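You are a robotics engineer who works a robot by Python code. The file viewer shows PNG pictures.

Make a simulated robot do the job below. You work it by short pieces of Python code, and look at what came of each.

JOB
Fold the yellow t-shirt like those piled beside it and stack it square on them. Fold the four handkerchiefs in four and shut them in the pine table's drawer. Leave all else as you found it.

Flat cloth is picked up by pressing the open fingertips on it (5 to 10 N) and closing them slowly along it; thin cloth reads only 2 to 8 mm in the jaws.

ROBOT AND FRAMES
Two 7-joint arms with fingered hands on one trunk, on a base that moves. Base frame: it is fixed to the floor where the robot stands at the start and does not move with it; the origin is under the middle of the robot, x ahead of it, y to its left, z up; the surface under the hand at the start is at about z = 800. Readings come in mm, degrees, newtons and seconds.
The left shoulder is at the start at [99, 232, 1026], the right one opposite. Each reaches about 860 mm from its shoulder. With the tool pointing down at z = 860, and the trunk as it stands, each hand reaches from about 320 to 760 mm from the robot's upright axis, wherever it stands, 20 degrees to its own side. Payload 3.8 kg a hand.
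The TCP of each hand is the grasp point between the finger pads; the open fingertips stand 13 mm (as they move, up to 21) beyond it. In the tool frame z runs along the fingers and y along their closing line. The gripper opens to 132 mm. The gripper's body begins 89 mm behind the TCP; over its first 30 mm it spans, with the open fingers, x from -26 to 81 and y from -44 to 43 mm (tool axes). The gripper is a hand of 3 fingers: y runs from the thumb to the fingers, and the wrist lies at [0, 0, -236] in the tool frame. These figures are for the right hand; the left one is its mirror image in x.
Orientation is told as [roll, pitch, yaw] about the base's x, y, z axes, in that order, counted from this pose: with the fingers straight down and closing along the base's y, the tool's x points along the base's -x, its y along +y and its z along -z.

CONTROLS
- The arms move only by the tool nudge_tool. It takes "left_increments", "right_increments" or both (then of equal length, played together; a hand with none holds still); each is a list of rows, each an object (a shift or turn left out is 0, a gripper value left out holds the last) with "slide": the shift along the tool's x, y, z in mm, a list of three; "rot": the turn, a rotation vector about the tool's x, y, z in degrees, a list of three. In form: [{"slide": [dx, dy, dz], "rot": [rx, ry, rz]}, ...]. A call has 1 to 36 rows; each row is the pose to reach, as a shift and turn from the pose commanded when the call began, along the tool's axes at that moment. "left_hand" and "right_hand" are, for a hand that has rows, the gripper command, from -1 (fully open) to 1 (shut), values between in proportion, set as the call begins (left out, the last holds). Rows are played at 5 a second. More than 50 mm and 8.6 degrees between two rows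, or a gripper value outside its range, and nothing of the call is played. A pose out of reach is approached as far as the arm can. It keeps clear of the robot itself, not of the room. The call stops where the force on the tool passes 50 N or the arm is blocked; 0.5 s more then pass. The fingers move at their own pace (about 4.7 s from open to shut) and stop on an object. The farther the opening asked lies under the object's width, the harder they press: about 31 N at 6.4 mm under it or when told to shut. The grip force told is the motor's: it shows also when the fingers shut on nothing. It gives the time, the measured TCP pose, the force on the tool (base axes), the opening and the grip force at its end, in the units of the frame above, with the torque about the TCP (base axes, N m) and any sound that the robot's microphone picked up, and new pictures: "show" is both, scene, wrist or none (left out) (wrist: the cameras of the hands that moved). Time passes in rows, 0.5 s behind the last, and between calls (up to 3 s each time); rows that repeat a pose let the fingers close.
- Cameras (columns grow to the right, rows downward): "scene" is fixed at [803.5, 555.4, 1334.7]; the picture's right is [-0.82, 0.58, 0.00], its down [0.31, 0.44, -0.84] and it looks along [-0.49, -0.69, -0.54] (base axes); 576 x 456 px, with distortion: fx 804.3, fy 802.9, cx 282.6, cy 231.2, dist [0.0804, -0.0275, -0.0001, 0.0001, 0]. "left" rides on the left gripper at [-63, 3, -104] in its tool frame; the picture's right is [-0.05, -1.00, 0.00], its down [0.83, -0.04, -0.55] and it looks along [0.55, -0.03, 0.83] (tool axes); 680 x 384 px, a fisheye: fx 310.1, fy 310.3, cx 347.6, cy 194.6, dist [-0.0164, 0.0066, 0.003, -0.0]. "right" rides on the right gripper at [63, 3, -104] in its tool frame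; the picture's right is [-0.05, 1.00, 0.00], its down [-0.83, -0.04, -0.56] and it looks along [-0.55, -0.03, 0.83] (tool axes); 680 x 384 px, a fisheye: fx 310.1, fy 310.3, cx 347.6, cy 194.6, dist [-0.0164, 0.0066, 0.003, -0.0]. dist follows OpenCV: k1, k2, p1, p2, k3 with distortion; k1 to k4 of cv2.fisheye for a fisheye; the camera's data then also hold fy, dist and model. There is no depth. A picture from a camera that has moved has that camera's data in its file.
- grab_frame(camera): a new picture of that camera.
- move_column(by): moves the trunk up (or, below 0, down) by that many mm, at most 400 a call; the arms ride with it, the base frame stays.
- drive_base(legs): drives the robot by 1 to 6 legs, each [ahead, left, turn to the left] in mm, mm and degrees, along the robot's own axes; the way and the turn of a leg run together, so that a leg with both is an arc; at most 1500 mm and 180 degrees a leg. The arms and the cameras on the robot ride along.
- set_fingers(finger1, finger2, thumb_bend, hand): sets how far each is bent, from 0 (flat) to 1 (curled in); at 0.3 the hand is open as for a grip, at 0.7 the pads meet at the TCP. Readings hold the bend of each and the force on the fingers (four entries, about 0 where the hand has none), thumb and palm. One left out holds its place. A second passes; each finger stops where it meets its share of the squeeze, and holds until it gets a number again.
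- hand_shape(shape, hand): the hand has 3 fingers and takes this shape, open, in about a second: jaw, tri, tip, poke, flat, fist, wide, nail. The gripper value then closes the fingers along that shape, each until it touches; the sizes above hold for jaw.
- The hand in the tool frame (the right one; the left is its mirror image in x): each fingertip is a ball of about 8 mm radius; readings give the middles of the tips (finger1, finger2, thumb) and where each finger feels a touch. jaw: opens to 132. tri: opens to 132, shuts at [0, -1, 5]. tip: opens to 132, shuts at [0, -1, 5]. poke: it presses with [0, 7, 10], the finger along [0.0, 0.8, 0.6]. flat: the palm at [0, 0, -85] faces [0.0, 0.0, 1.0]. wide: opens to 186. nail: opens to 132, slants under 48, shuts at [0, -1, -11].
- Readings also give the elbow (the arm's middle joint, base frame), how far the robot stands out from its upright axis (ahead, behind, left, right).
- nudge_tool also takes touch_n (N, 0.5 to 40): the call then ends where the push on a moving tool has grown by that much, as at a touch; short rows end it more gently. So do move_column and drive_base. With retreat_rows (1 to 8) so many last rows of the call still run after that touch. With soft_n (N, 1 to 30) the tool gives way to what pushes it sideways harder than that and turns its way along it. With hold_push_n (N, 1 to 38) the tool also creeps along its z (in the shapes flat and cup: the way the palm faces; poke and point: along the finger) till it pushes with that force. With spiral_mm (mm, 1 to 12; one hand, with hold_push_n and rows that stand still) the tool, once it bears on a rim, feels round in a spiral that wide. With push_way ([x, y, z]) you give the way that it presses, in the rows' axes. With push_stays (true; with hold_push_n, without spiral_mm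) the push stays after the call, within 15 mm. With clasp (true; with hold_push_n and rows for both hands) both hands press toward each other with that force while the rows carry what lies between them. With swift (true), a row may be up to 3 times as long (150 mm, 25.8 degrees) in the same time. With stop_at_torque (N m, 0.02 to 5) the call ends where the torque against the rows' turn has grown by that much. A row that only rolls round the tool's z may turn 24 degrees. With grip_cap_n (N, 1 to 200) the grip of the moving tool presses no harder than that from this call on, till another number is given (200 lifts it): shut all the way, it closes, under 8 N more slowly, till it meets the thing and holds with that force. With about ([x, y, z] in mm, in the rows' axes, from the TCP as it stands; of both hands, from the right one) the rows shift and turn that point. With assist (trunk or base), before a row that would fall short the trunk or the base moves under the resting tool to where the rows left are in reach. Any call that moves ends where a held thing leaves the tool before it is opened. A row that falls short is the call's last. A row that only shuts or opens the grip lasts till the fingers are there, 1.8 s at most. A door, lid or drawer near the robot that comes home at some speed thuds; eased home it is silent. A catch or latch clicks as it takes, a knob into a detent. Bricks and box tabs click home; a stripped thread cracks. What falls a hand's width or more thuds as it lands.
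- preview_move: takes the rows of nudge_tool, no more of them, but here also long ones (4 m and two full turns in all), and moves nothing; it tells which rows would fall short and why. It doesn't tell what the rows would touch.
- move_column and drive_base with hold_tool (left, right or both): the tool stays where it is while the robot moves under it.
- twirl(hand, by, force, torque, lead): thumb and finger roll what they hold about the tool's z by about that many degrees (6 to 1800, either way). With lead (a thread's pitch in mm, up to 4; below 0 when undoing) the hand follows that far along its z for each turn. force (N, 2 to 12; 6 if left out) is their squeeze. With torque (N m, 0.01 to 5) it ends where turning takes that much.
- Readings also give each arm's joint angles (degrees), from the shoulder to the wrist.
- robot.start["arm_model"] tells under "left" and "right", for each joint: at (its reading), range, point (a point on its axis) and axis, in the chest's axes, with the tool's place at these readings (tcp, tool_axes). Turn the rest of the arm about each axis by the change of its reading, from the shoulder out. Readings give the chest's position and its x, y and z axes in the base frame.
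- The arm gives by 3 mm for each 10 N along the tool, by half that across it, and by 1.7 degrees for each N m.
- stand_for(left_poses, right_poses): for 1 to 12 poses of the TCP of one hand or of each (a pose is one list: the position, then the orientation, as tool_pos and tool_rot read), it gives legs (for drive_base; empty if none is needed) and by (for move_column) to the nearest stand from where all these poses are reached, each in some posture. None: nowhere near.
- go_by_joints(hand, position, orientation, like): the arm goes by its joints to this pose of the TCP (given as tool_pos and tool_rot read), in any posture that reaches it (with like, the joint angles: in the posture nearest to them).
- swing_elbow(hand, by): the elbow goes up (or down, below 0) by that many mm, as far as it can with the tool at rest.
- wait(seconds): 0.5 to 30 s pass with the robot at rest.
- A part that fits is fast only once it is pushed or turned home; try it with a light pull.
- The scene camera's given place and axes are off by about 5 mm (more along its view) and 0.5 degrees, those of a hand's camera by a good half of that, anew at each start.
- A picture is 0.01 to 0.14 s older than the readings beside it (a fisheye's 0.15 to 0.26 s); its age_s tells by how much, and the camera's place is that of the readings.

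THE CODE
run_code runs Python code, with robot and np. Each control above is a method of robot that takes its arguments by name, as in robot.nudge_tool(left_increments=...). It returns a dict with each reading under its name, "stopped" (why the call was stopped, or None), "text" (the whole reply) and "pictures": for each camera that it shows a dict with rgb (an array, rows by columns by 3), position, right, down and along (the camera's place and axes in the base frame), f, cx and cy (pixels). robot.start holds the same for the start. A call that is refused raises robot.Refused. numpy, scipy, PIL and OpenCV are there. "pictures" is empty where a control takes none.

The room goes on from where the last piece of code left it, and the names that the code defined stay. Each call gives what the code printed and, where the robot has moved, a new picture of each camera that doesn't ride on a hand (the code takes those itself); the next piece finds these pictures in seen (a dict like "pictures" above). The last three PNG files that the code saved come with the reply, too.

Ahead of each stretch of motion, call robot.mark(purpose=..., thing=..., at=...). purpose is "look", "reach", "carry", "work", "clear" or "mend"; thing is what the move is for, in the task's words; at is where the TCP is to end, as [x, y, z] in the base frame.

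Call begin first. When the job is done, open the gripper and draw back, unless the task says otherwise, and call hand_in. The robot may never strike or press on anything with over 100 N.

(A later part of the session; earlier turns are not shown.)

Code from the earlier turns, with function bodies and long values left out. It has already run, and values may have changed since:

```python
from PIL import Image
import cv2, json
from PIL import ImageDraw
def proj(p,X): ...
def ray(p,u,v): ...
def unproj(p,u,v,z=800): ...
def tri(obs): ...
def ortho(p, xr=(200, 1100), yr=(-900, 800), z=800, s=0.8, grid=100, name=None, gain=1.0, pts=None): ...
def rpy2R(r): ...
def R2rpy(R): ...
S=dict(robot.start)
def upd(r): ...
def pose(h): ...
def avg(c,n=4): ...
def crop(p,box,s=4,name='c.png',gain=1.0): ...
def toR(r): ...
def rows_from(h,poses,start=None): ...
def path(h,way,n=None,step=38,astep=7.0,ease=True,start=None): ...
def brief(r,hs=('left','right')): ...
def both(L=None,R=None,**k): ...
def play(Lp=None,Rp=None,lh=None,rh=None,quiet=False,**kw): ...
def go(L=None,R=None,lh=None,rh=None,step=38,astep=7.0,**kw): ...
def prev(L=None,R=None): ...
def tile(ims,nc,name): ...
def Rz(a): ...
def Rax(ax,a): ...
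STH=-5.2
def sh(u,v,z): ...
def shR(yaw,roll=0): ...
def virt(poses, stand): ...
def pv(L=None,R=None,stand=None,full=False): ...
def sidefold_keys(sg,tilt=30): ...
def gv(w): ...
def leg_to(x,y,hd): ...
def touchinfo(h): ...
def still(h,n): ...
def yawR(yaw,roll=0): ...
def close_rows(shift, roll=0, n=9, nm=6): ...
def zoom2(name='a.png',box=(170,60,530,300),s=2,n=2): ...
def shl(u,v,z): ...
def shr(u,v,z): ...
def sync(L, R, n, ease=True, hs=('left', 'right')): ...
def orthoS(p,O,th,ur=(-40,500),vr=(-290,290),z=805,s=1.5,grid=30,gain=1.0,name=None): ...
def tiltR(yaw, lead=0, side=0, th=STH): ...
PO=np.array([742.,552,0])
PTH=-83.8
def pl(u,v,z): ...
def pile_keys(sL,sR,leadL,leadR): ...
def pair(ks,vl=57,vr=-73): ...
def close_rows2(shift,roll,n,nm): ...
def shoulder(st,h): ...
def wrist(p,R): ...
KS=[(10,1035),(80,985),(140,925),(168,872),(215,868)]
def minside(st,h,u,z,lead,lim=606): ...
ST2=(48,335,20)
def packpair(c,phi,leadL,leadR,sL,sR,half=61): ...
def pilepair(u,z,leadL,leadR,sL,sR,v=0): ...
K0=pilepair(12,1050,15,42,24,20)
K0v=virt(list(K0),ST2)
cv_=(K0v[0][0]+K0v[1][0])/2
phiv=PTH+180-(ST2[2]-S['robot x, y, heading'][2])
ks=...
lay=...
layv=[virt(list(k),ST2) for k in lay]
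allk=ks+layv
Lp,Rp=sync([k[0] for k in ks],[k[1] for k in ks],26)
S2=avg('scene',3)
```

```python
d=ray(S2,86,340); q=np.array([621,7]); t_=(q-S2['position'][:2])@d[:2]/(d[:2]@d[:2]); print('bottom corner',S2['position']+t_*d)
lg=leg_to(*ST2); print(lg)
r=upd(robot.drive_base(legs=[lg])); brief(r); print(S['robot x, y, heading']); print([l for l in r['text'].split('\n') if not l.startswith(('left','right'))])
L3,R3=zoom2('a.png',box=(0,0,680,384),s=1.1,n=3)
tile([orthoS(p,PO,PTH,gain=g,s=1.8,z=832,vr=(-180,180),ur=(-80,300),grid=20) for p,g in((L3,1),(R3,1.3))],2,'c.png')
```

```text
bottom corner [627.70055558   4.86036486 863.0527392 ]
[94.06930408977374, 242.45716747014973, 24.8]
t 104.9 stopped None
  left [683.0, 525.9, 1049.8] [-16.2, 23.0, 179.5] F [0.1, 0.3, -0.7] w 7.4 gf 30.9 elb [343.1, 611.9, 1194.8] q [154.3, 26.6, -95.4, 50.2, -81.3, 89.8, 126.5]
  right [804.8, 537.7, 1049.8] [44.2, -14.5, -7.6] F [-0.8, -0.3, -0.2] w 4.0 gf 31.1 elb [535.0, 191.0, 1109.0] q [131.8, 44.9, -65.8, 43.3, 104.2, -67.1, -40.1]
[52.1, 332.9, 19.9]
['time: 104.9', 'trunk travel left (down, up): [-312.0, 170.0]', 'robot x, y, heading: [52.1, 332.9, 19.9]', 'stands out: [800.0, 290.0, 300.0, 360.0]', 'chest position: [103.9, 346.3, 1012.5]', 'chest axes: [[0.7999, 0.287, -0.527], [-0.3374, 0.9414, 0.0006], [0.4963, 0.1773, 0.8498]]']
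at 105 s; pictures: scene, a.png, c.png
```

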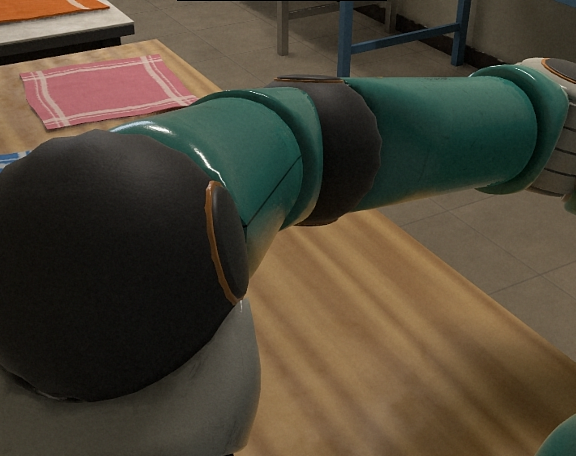

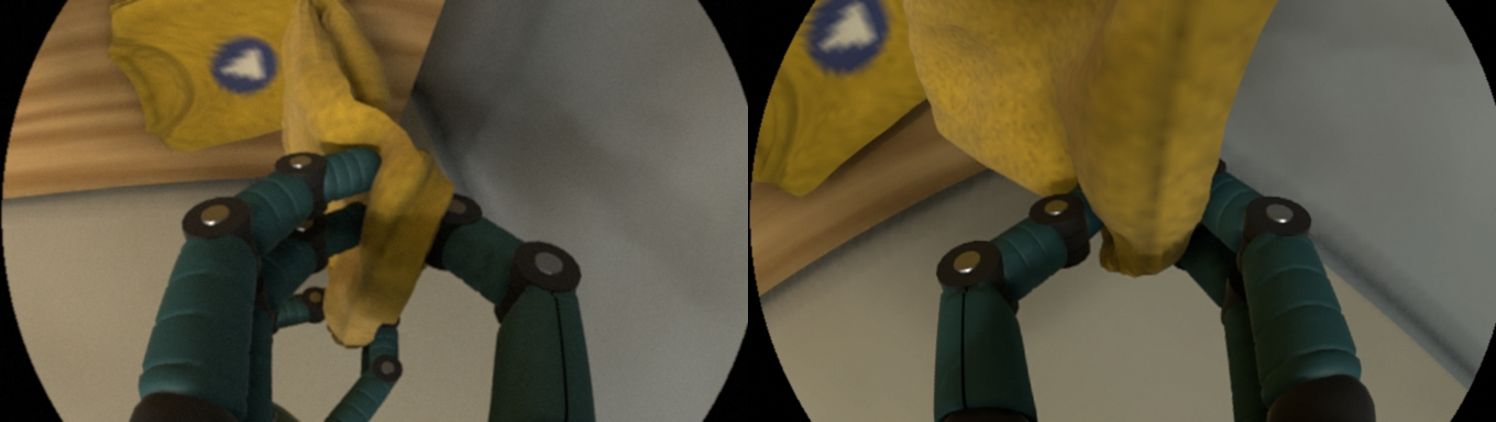

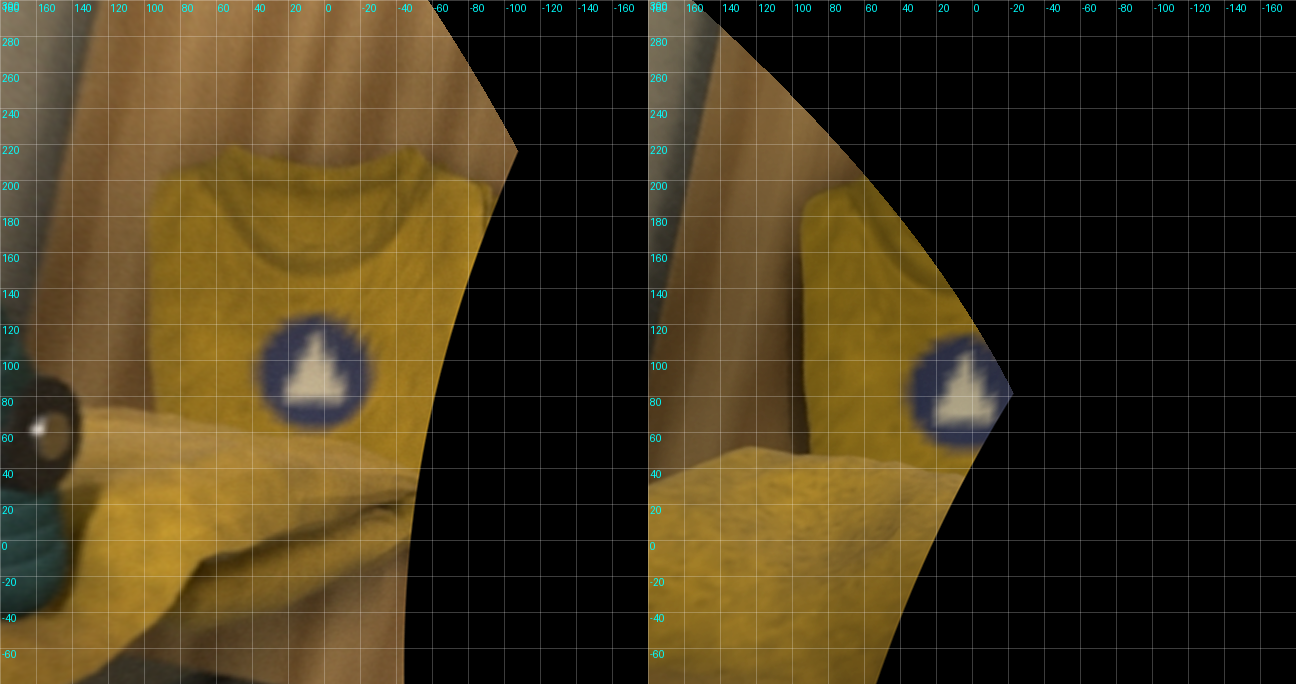

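```python
lay=[pilepair(11,1022,16,41,24,18,4),pilepair(66,1000,18,40,25,14,4),pilepair(124,952,20,35,27,10,4),pilepair(162,897,22,32,28,8,4),pilepair(174,874,24,30,29,8,4)]
Lp,Rp=sync([k[0] for k in lay],[k[1] for k in lay],16)
t=pv(L=Lp,R=Rp,full=True)
if 'every row' in t:
    r=play(Lp,Rp)
    L3,R3=zoom2('a.png',box=(0,0,680,384),s=1.1,n=3)
    tile([orthoS(p,PO,PTH,gain=g,s=1.8,z=848,vr=(-180,180),ur=(-80,300),grid=20) for p,g in((L3,1),(R3,1.3))],2,'c.png')
```

```text
None every row is in reach
t 108.9 stopped None
  left [704.2, 374.0, 874.5] [-27.0, 26.2, 173.5] F [-0.4, 0.4, 0.8] w 7.4 gf 31.2 elb [365.1, 462.9, 1078.1] q [143.2, -5.6, -102.8, 31.4, -91.2, 82.4, 137.4]
  right [825.7, 386.6, 874.0] [30.4, -7.0, 2.1] F [-0.4, 0.4, 0.5] w 4.0 gf 31.4 elb [549.0, 116.9, 1034.9] q [114.4, 55.1, -63.7, 45.8, 106.8, -76.3, -59.1]
at 109 s; pictures: scene, a.png, c.png
```

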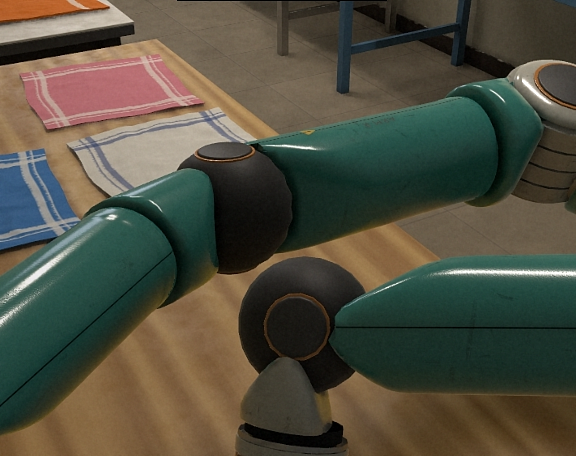

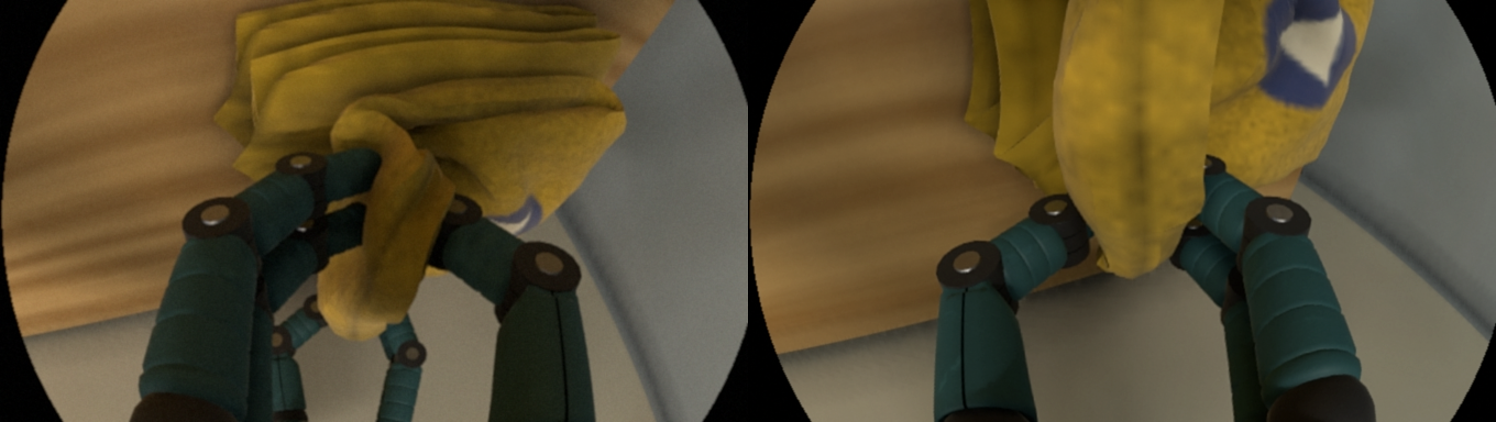

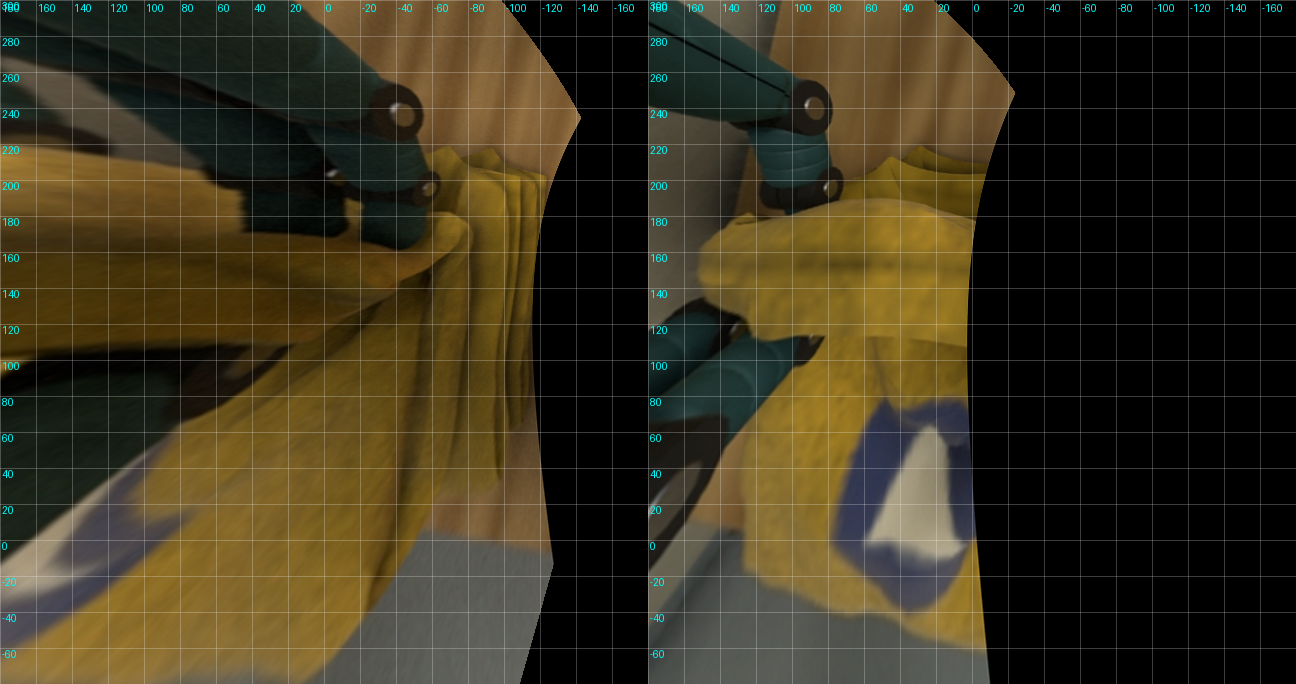

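```python
def planeview(p,O,ex,ez,xr,zr,s=3,grid=20,gain=1.0,name=None):
    # picture of the plane O + a*ex + b*ez ; a to the right, b up
    ex=np.asarray(ex,float);ez=np.asarray(ez,float)
    W=int((xr[1]-xr[0])*s);H=int((zr[1]-zr[0])*s)
    a=xr[0]+np.arange(W)/s;b=zr[1]-np.arange(H)/s
    X=np.asarray(O,float)+a[None,:,None]*ex+b[:,None,None]*ez
    u,v,ok=proj(p,X); im=cv2.remap(p['rgb'],u.astype(np.float32),v.astype(np.float32),cv2.INTER_CUBIC); im[~ok]=0
    I=Image.fromarray(np.clip(im*gain,0,255).astype(np.uint8)); D=ImageDraw.Draw(I,'RGBA')
    for x in range(int(np.ceil(xr[0]/grid))*grid,int(xr[1])+1,grid):
        c=(x-xr[0])*s; D.line([(c,0),(c,H)],fill=(255,255,255,60)); D.text((c+2,2),str(x),fill=(0,255,255,255))
    for z in range(int(np.ceil(zr[0]/grid))*grid,int(zr[1])+1,grid):
        r=(zr[1]-z)*s; D.line([(0,r),(W,r)],fill=(255,255,255,60)); D.text((2,r),str(z),fill=(0,255,255,255))
    if name: I.save(name)
    return I
print(Rz(-PTH)@(L3['position']-PO),Rz(-PTH)@(R3['position']-PO))
planeview(L3,pl(0,-88,0),Rz(PTH)@[1,0,0],[0,0,1],(-60,260),(780,930),s=4,gain=1.3,name='a.png')
crop(L3,(170,0,600,330),3,'b.png',1.3)
```

```text
[ 199.7030979  -161.71367502  927.5       ] [218.81622319 -11.70044746 958.8       ]
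at 109 s; pictures: a.png, b.png
```

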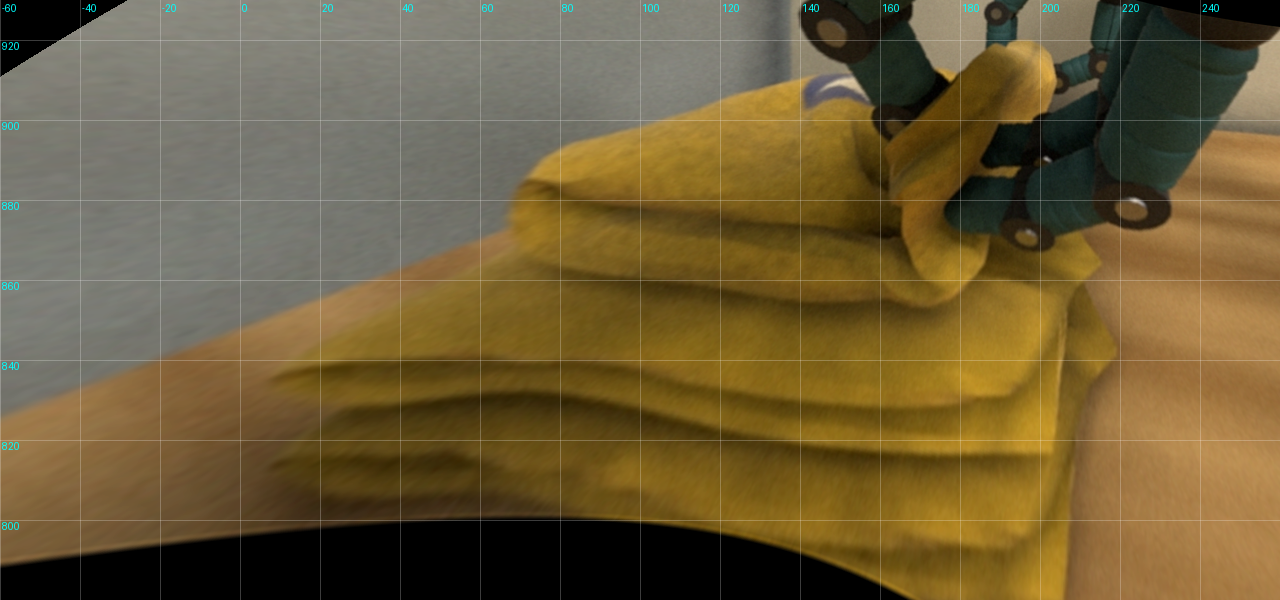

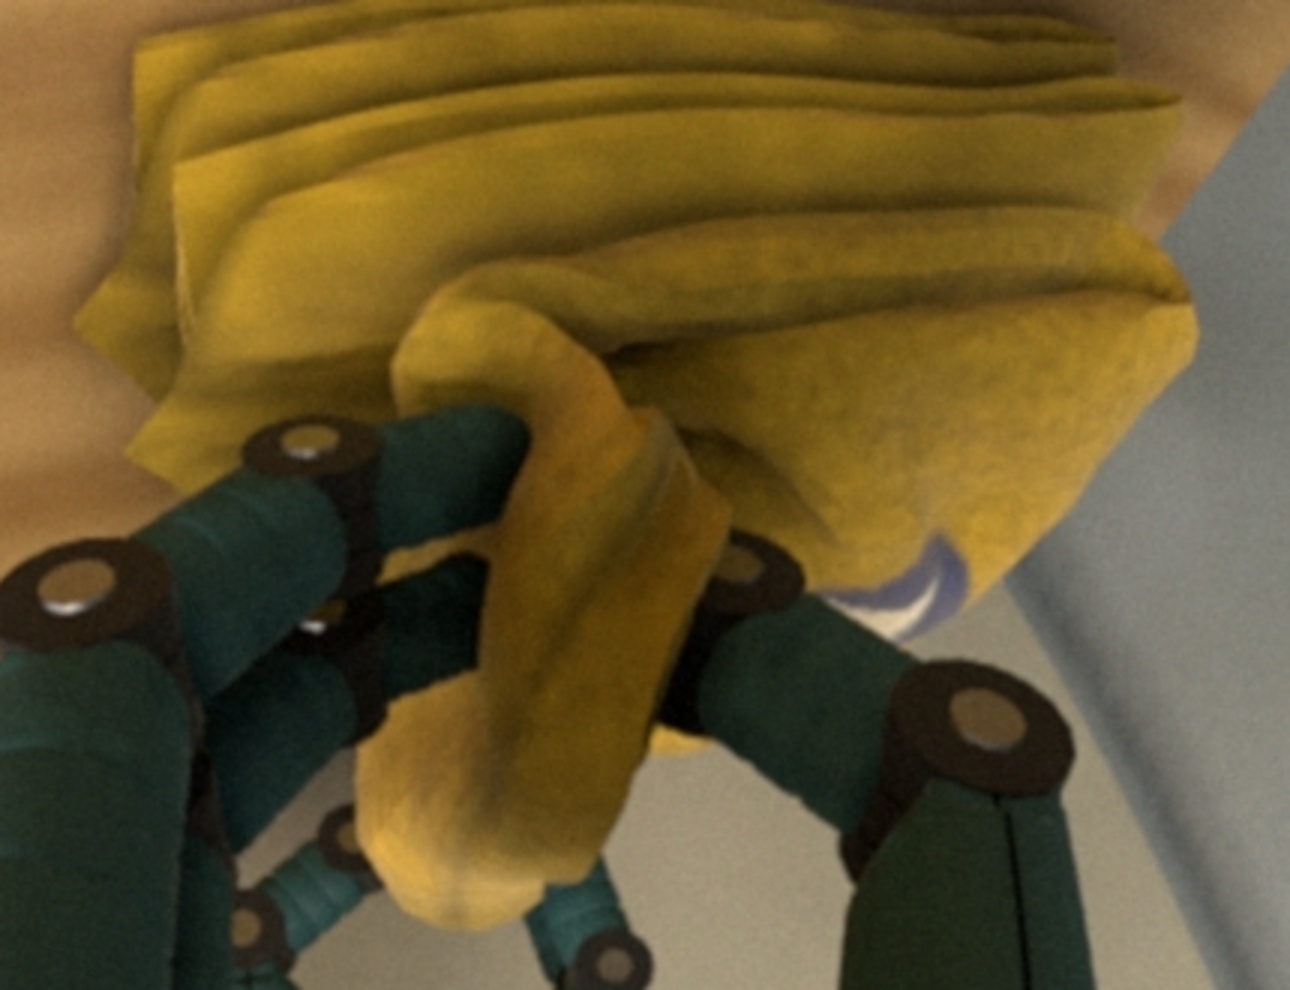

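```python
def inP(X): return np.round(Rz(-PTH)@(np.asarray(X)-PO))
X,e=tri([(L3,482.3,192.7),(R3,536,16)]); print('logo base near corner',inP(X),e)
crop(R3,(380,0,600,200),5,'a.png',1.5)
for nm,uv in [('my fold corner',(170+1192/3,302/3)),('my lower edge fold end',(170+1110/3,215/3)),('my lower edge mid',(170+750/3,213/3)),('my lower edge collar',(170+520/3,260/3)),('pile top corner',(170+1180/3,100/3)),('pile shoulder',(170+270/3,203/3)),('pile edge mid',(170+750/3,108/3))]:
    print(nm,[inP(unproj(L3,*uv,z=z)) for z in (832,840,848,860)])
for nm,uv in [('far fold corner',((1315-748)/1.1,160/1.1)),('far edge',((1230-748)/1.1,185/1.1))]:
    print(nm,[inP(unproj(R3,*uv,z=z)) for z in (840,850,860,870)])
```

```text
logo base near corner [ 76.   3. 884.] [np.float64(2.1059357804528376), np.float64(2.105935780452829)]
my fold corner [array([-93.,   6., 832.]), array([-68.,  -8., 840.]), array([-44., -22., 848.]), array([ -7., -43., 860.])]
my lower edge fold end [array([  1., -47., 832.]), array([ 18., -56., 840.]), array([ 34., -66., 848.]), array([ 59., -80., 860.])]
my lower edge mid [array([116., -65., 832.]), array([123., -73., 840.]), array([130., -81., 848.]), array([141., -93., 860.])]
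my lower edge collar [array([157., -65., 832.]), array([161., -73., 840.]), array([164., -81., 848.]), array([170., -94., 860.])]
pile top corner [array([ -0., -84., 832.]), array([ 16., -91., 840.]), array([ 33., -97., 848.]), array([  58., -107.,  860.])]
pile shoulder [array([192., -88., 832.]), array([193., -94., 840.]), array([ 193., -100.,  848.]), array([ 194., -109.,  860.])]
pile edge mid [array([122., -87., 832.]), array([128., -93., 840.]), array([ 135., -100.,  848.]), array([ 145., -109.,  860.])]
far fold corner [array([-31., 138., 840.]), array([-10., 126., 850.]), array([ 11., 113., 860.]), array([ 32., 100., 870.])]
far edge [array([ 81., 120., 840.]), array([ 93., 109., 850.]), array([104.,  98., 860.]), array([116.,  87., 870.])]
at 109 s; pictures: a.png
```

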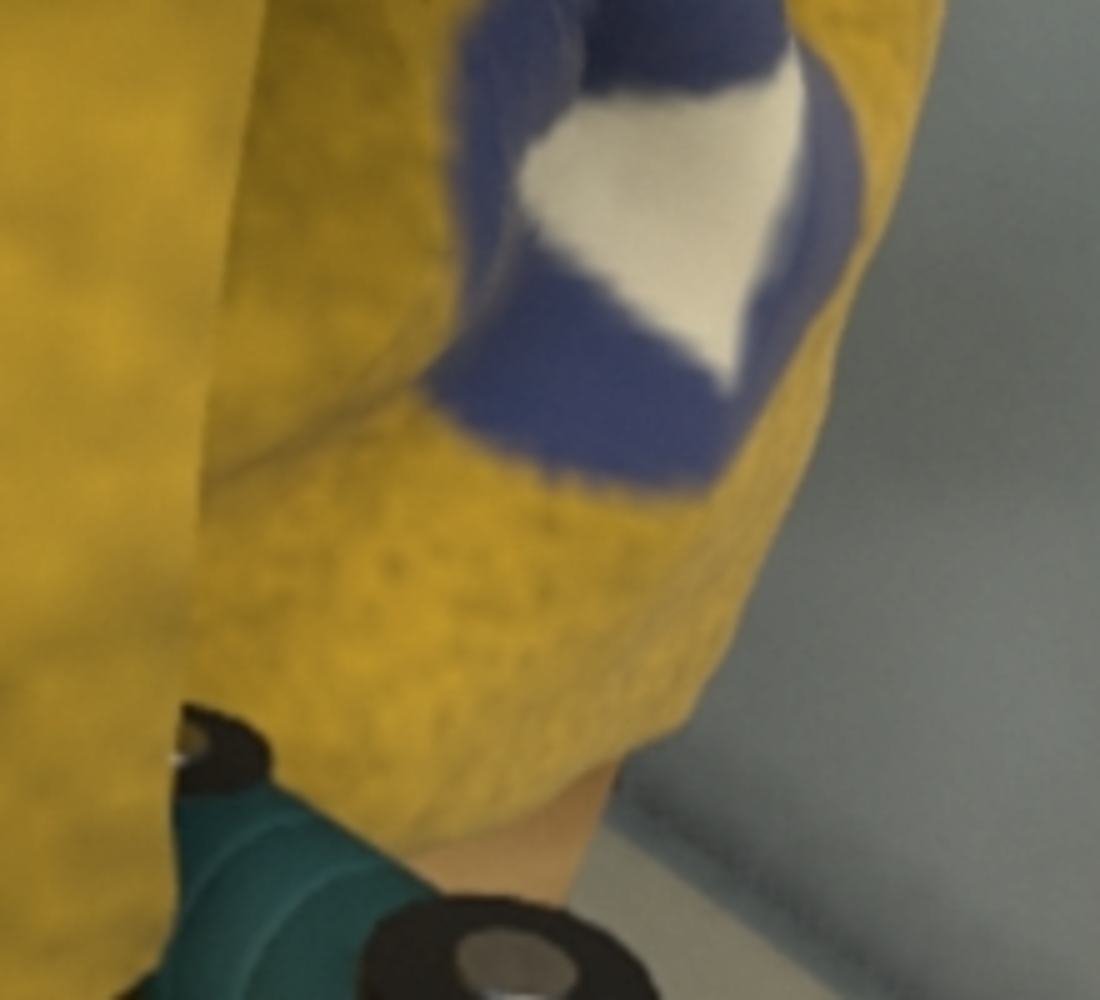

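```python
robot.mark(purpose='mend',thing='yellow t-shirt: set it square on the pile',at=[float(x) for x in pl(170,-5,876)])
up=[pilepair(150,925,21,33,26,9,3),pilepair(85,1000,18,40,22,13,-3),pilepair(14,1038,15,42,20,17,-15),pilepair(9,1036,15,42,20,17,-16)]
Lp,Rp=sync([k[0] for k in up],[k[1] for k in up],12)
Lp+=[Lp[-1]]*2;Rp+=[Rp[-1]]*2
t=pv(L=Lp,R=Rp,full=True)
assert 'every row' in t
r=play(Lp,Rp)
lay=[pilepair(9,1020,16,41,20,16,-16),pilepair(64,1000,18,40,21,12,-14),pilepair(122,952,20,35,24,8,-10),pilepair(160,897,22,32,25,5,-6),pilepair(171,876,24,30,26,5,-5)]
Lp,Rp=sync([k[0] for k in lay],[k[1] for k in lay],15)
t=pv(L=Lp,R=Rp,full=True)
if 'every row' in t:
    r=play(Lp,Rp)
    L3,R3=zoom2('a.png',box=(0,0,680,384),s=1.1,n=3)
    planeview(L3,pl(0,-88,0),Rz(PTH)@[1,0,0],[0,0,1],(-60,260),(780,930),s=4,gain=1.3,name='b.png')
```

```text
None every row is in reach
t 112.2 stopped None
  left [665.6, 534.6, 1035.0] [-16.0, 19.3, -178.9] F [-0.1, 0.1, -0.5] w 7.4 gf 31.4 elb [343.9, 625.9, 1191.8] q [152.4, 28.6, -93.5, 53.9, -81.5, 92.9, 128.7]
  right [786.8, 548.9, 1035.6] [43.1, -12.6, -5.1] F [-0.5, -0.2, 0.0] w 4.0 gf 31.0 elb [537.0, 192.1, 1100.9] q [129.6, 44.4, -63.4, 46.0, 103.2, -68.5, -38.8]
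None every row is in reach
t 116.1 stopped None
  left [694.1, 374.8, 876.9] [-26.1, 23.7, 174.9] F [-0.7, 0.4, 0.6] w 7.4 gf 30.9 elb [366.0, 464.1, 1078.0] q [143.7, -5.2, -100.3, 31.1, -90.8, 85.4, 136.4]
  right [816.0, 388.5, 876.8] [30.0, -4.2, 3.6] F [-0.5, 0.6, 0.3] w 4.0 gf 31.3 elb [550.0, 125.1, 1040.1] q [117.0, 54.3, -67.0, 43.1, 110.8, -79.2, -60.4]
at 118 s; pictures: scene, a.png, b.png
```

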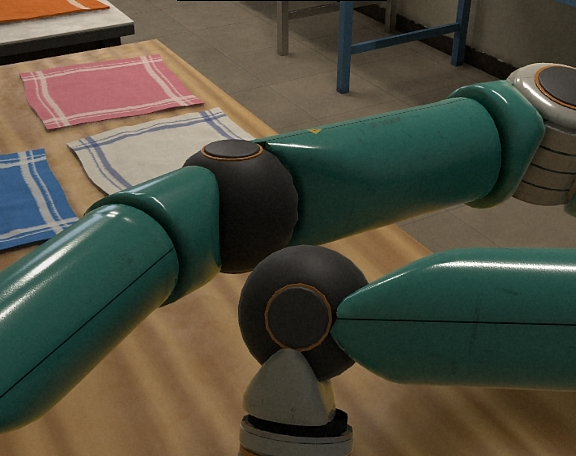

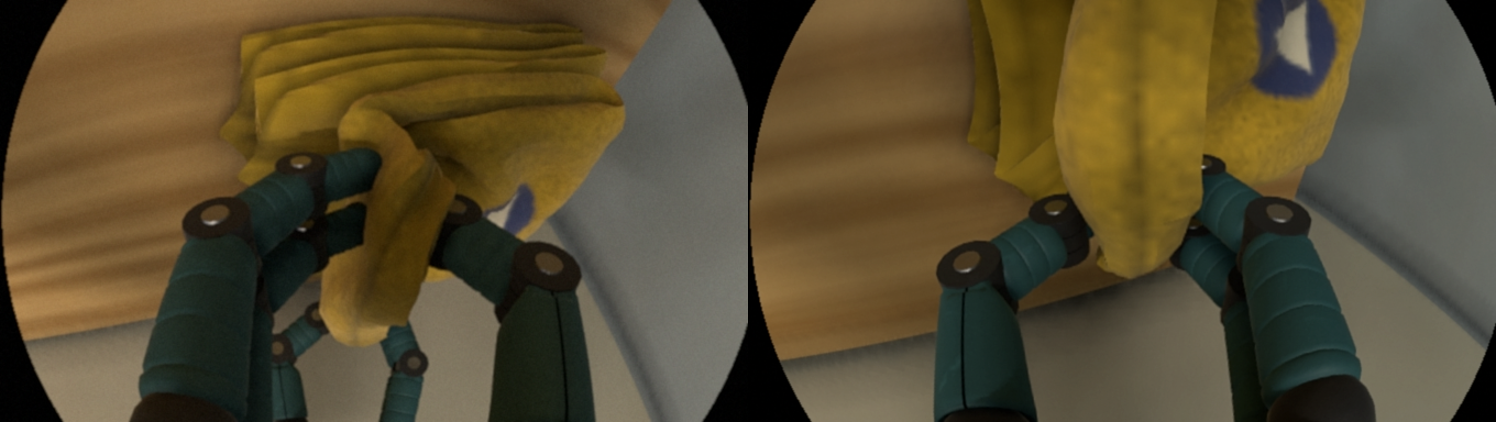

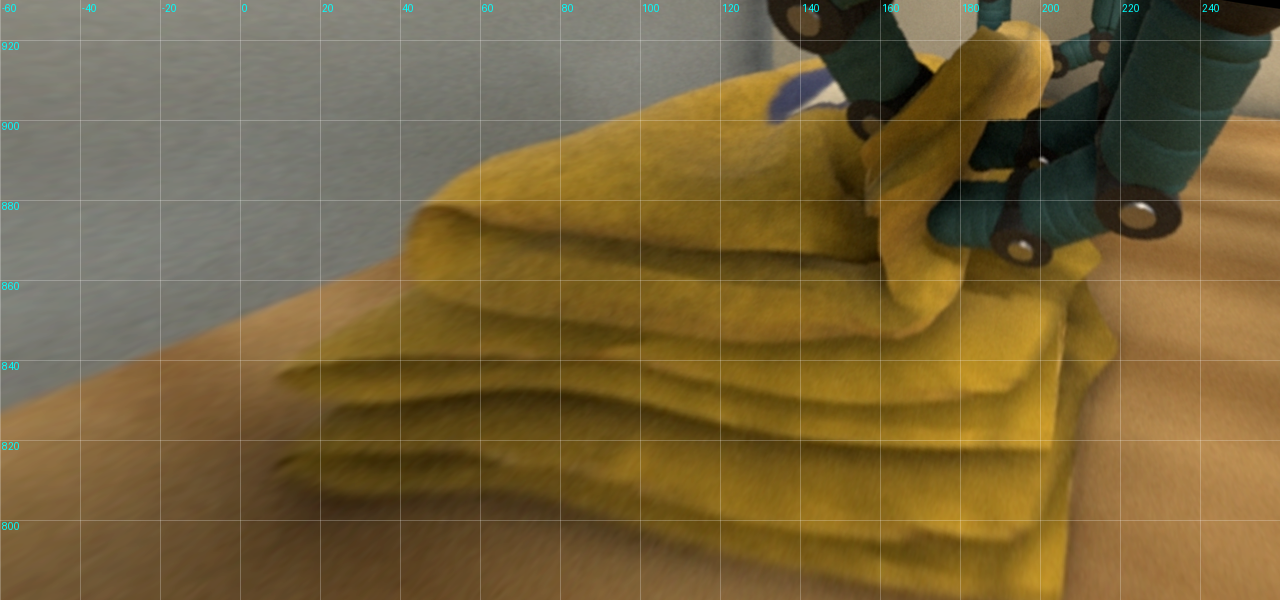

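```python
robot.mark(purpose='clear',thing='yellow t-shirt on the pile',at=[float(x) for x in pl(235,-5,930)])
k=[pilepair(181,879,16,22,26,5,-5)]
Lp,Rp=sync([a[0] for a in k],[a[1] for a in k],8,ease=False)
t=pv(L=Lp,R=Rp,full=True)
r=play(Lp,Rp,lh=gv(48),rh=gv(48))
L3,R3=zoom2('a.png',box=(100,0,640,384),s=1.4,n=3)
planeview(L3,pl(0,-80,0),Rz(PTH)@[1,0,0],[0,0,1],(-60,280),(780,930),s=4,gain=1.3,name='b.png')
```

```text
None every row is in reach
t 120.5 stopped None
  left [695.9, 364.5, 879.2] [-18.0, 24.6, 178.3] F [-0.3, 0.3, -0.2] w 48.7 gf 0.2 elb [371.2, 487.1, 1090.0] q [143.9, -0.6, -97.2, 37.0, -89.1, 81.8, 140.5]
  right [816.9, 377.0, 878.0] [22.1, -4.7, 4.4] F [-0.2, -0.4, -0.7] w 48.4 gf 0.1 elb [549.2, 139.8, 1051.8] q [120.3, 52.3, -70.3, 41.0, 105.9, -83.2, -59.6]
at 121 s; pictures: scene, a.png, b.png
```

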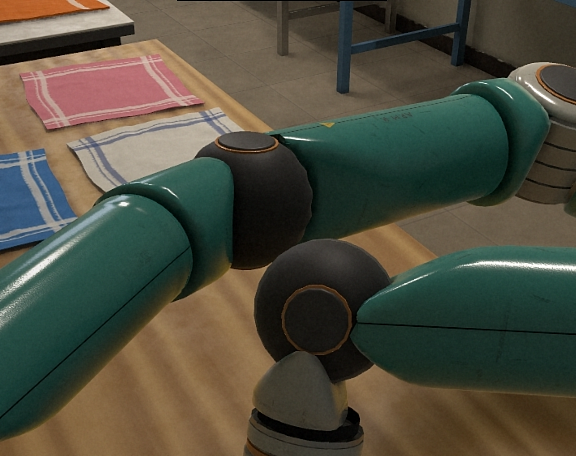

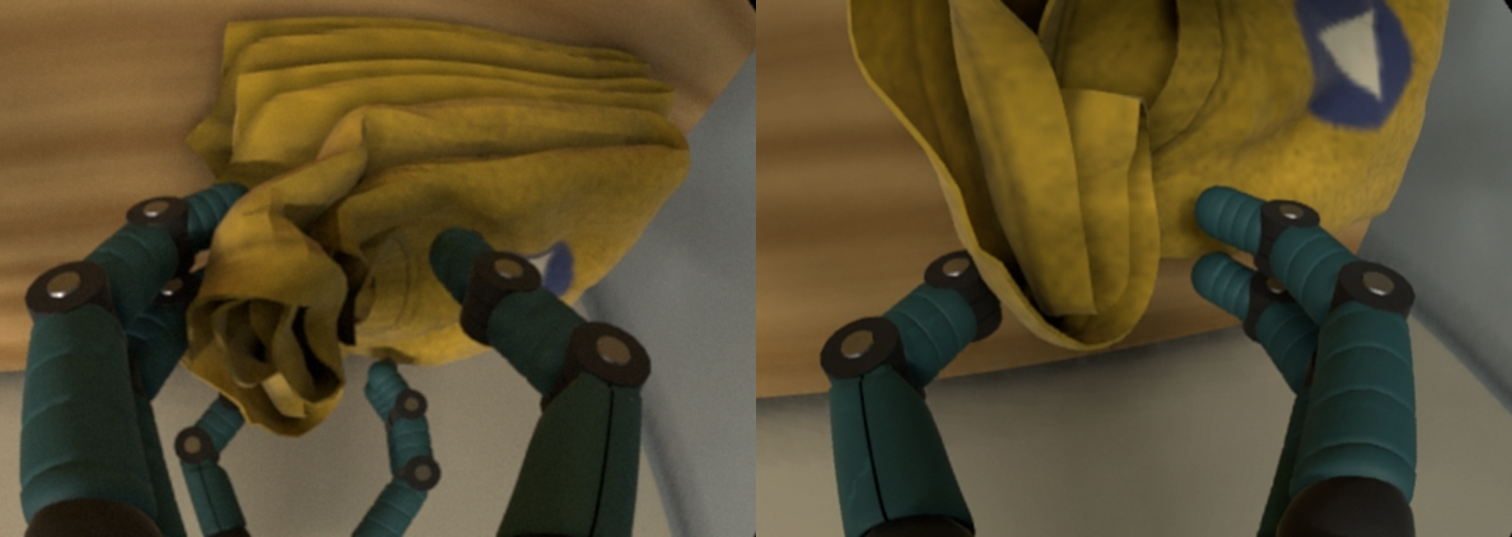

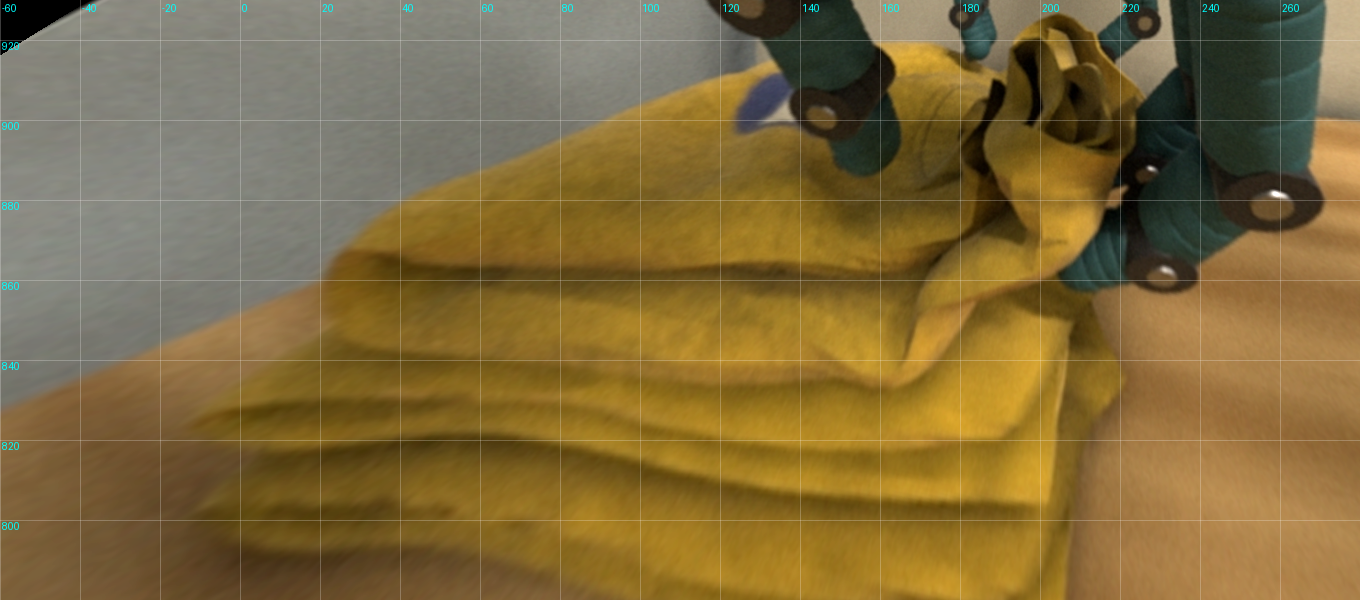

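```python
k=[pilepair(215,882,7,12,26,5,-5),pilepair(245,886,0,4,26,5,-5)]
Lp,Rp=sync([a[0] for a in k],[a[1] for a in k],9)
t=pv(L=Lp,R=Rp,full=True)
r=play(Lp,Rp)
L3,R3=zoom2('a.png',box=(100,0,680,384),s=1.3,n=3)
planeview(L3,pl(0,-80,0),Rz(PTH)@[1,0,0],[0,0,1],(-60,280),(780,930),s=4,gain=1.3,name='b.png')
```

```text
None every row is in reach
t 123.0 stopped None
  left [703.6, 301.8, 885.6] [0.2, 26.2, -173.7] F [0.0, 0.2, 0.1] w 48.7 gf 0.0 elb [369.0, 481.8, 1091.0] q [143.7, -1.4, -93.2, 34.6, -83.2, 72.4, 144.5]
  right [824.5, 315.7, 886.5] [4.2, -5.0, 5.9] F [-0.3, 0.2, 0.0] w 48.4 gf 0.0 elb [546.0, 156.0, 1074.0] q [125.2, 50.6, -77.2, 36.8, 95.9, -92.4, -61.9]
at 123 s; pictures: scene, a.png, b.png
```

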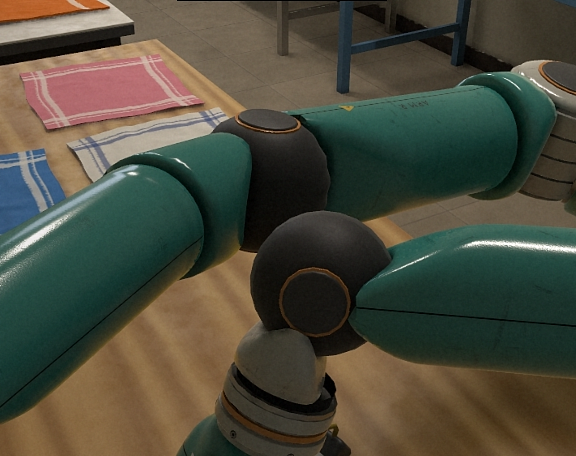

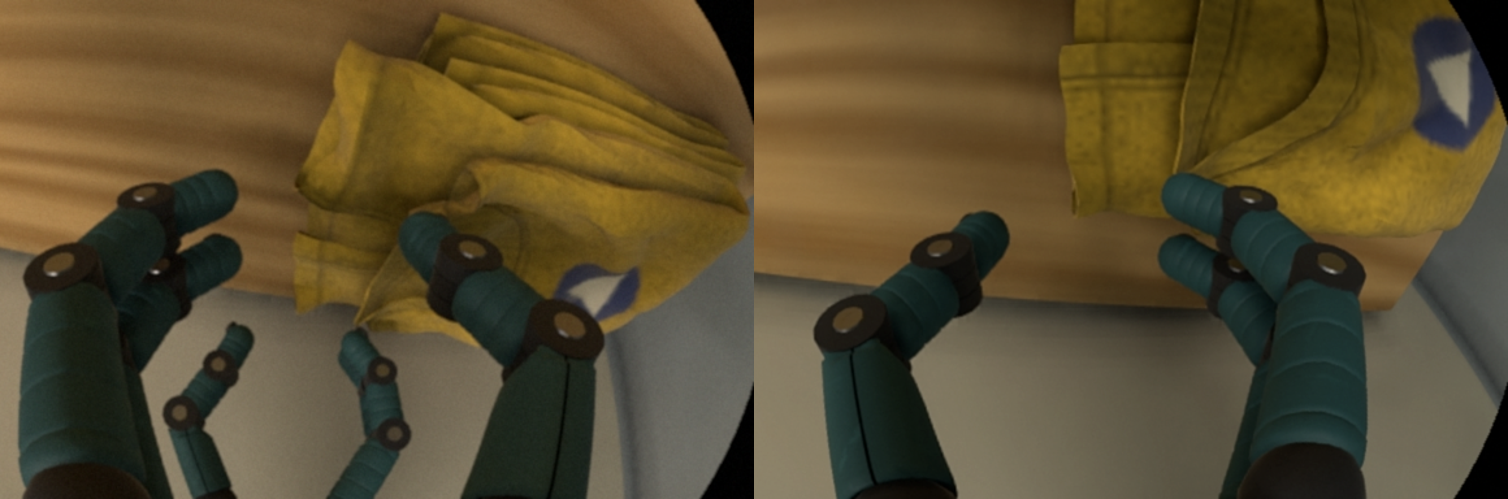

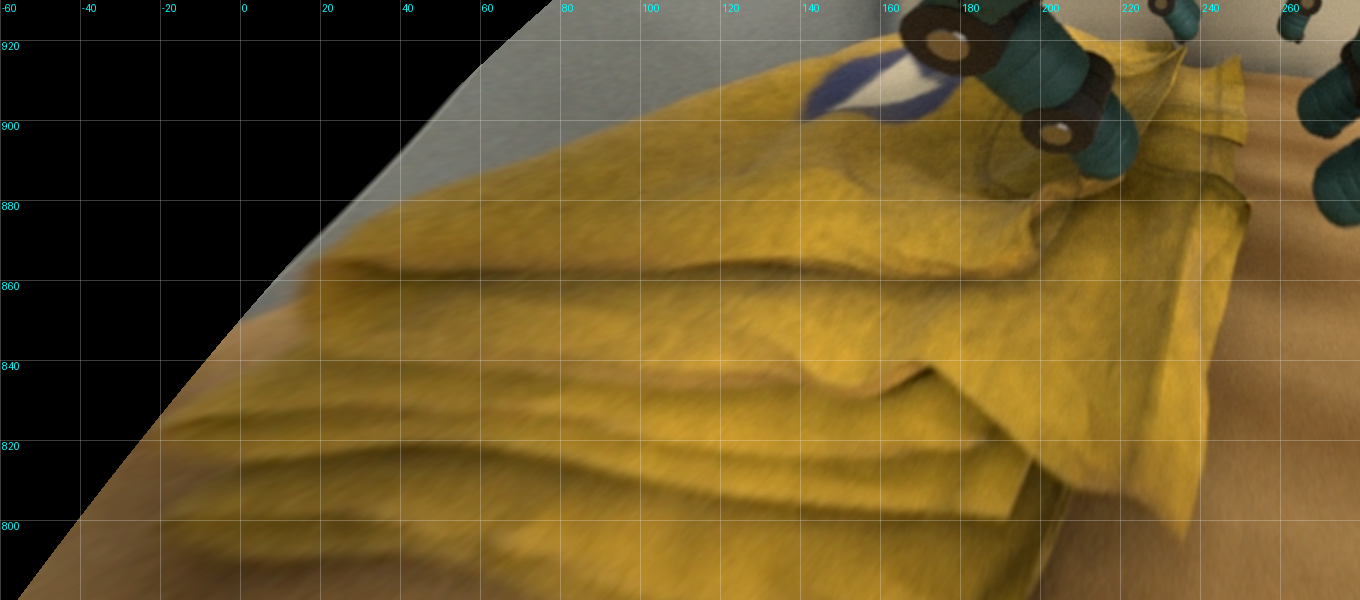

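```python
robot.mark(purpose='clear',thing='yellow t-shirt on the pile',at=[float(x) for x in pl(140,0,1000)])
L=[(pl(245,-75,925),tiltR(186.2,0,-26,PTH)),(pl(170,-160,985),tiltR(186.2,0,-15,PTH))]
R=[(pl(243,50,925),tiltR(6.2,4,-5,PTH)),(pl(150,10,1000),tiltR(6.2,14,-6,PTH))]
Lp,Rp=sync(L,R,8)
t=pv(L=Lp,R=Rp,full=True)
r=play(Lp,Rp)
L3,R3=zoom2('a.png',box=(100,0,580,300),s=1.6,n=4)
tile([orthoS(p,PO,PTH,gain=g,s=2,z=848,vr=(-160,160),ur=(-60,300),grid=20) for p,g in((L3,1),(R3,1.3))],2,'c.png')
print(inP(L3['position']),inP(R3['position']))
```

```text
None every row is in reach
t 125.4 stopped None
  left [601.6, 365.6, 984.8] [-0.1, 15.4, -173.7] F [-0.2, 0.4, 0.1] w 48.7 gf 0.1 elb [353.0, 591.1, 1180.1] q [151.6, 22.0, -85.9, 65.9, -73.5, 86.5, 152.7]
  right [768.9, 403.3, 999.4] [13.9, -5.6, 4.5] F [-0.1, -0.1, -0.3] w 48.4 gf 0.0 elb [533.0, 169.0, 1123.1] q [134.1, 49.4, -71.3, 43.4, 100.5, -97.1, -48.4]
[ 173. -247. 1067.] [ 172.  -63. 1096.]
at 125 s; pictures: scene, a.png, c.png
```

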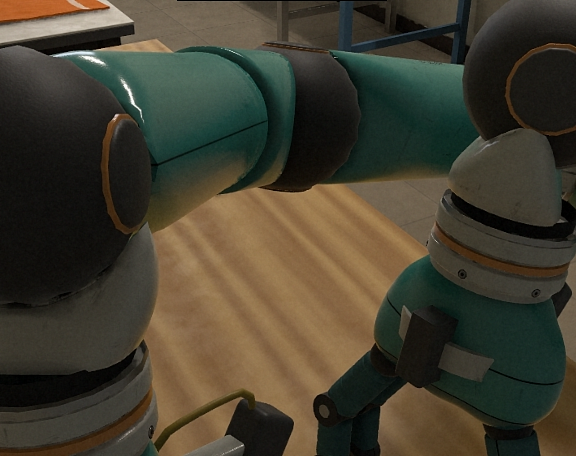

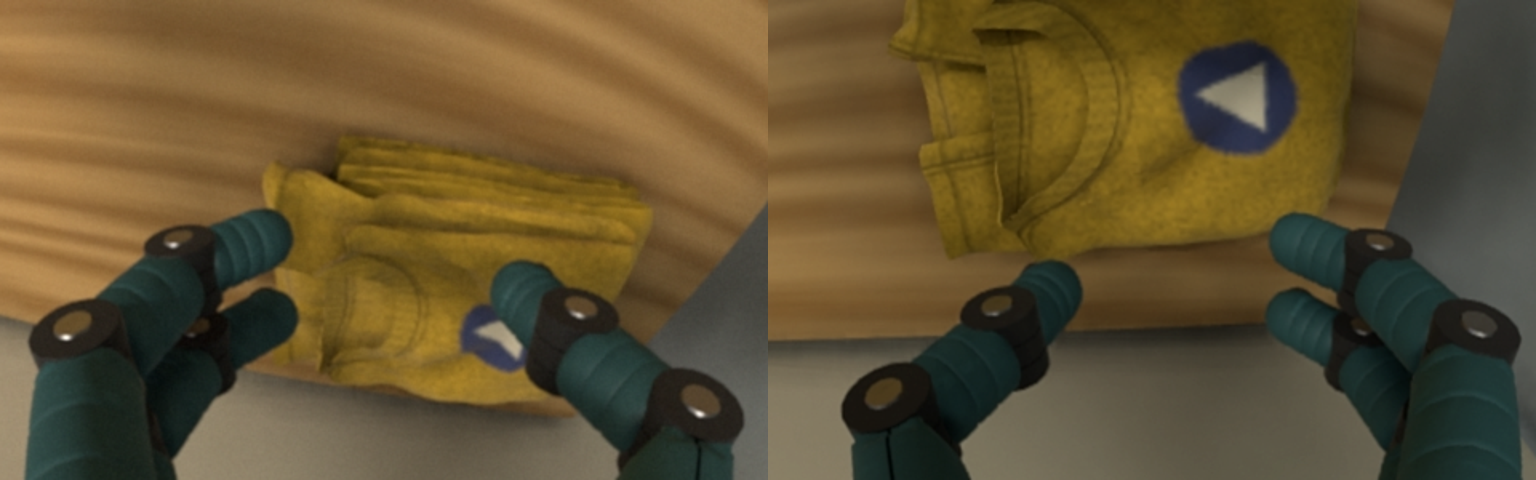

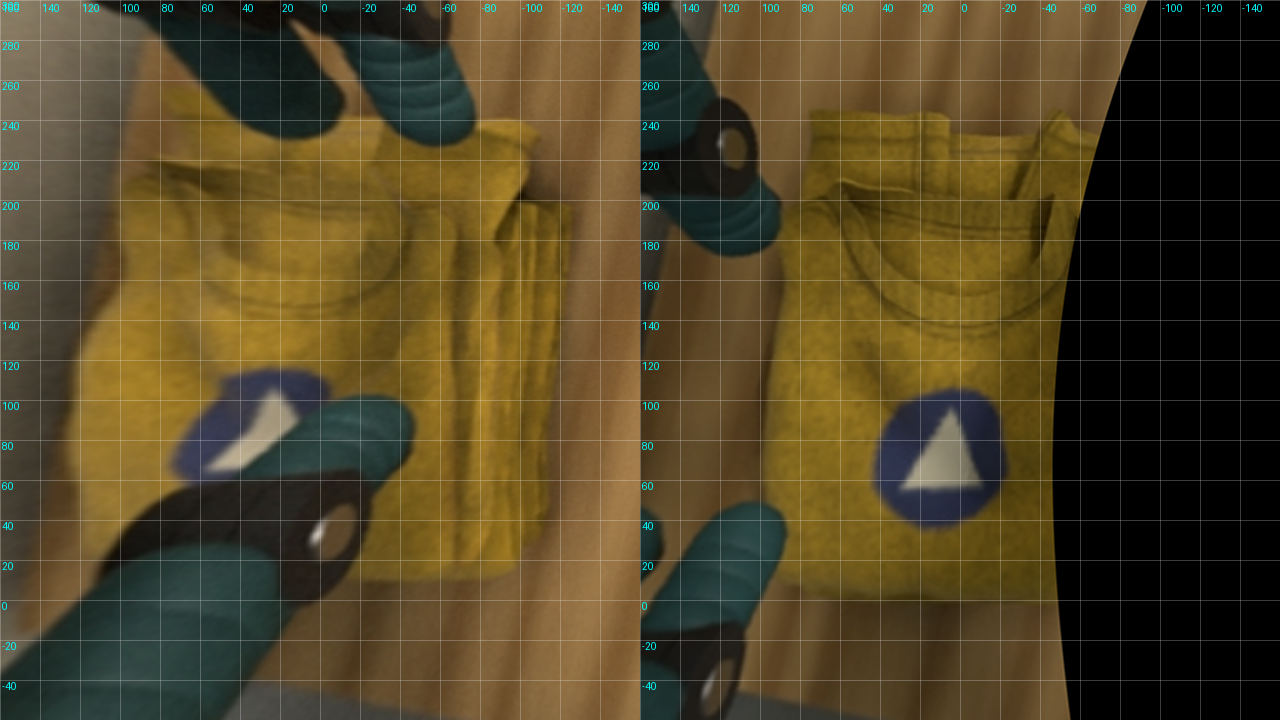

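```python
robot.mark(purpose='mend',thing='yellow t-shirt: smooth the collar half over the hem',at=[float(x) for x in pl(195,8,856)])
R=[(pl(160,10,915),tiltR(-60,4,0,PTH)),(pl(162,8,884),tiltR(PTH,0,0,PTH))]
Lp,Rp=both(None,R); t=pv(R=Rp,full=True)
r=play(None,Rp,rh=gv(108))
L3,R3=zoom2('a.png',box=(0,0,680,384),s=1.1,n=3)
tile([orthoS(p,PO,PTH,gain=g,s=2,z=852,vr=(-160,160),ur=(-20,300),grid=20,) for p,g in((L3,1),(R3,1.3))],2,'c.png')
print(S['right_fingertips'])
```

```text
None every row is in reach
t 128.7 stopped None
  right [767.3, 392.1, 884.2] [0.3, 0.0, -83.5] F [-0.4, 0.2, -0.1] w 106.6 gf 0.1 elb [539.9, 199.9, 1079.1] q [127.8, 43.0, -80.1, 40.9, 97.7, -96.9, 39.5]
[[11.5, 61.3, 5.5], [-11.7, 61.6, 5.3], [0.5, -63.0, 4.1]]
at 129 s; pictures: scene, a.png, c.png
```

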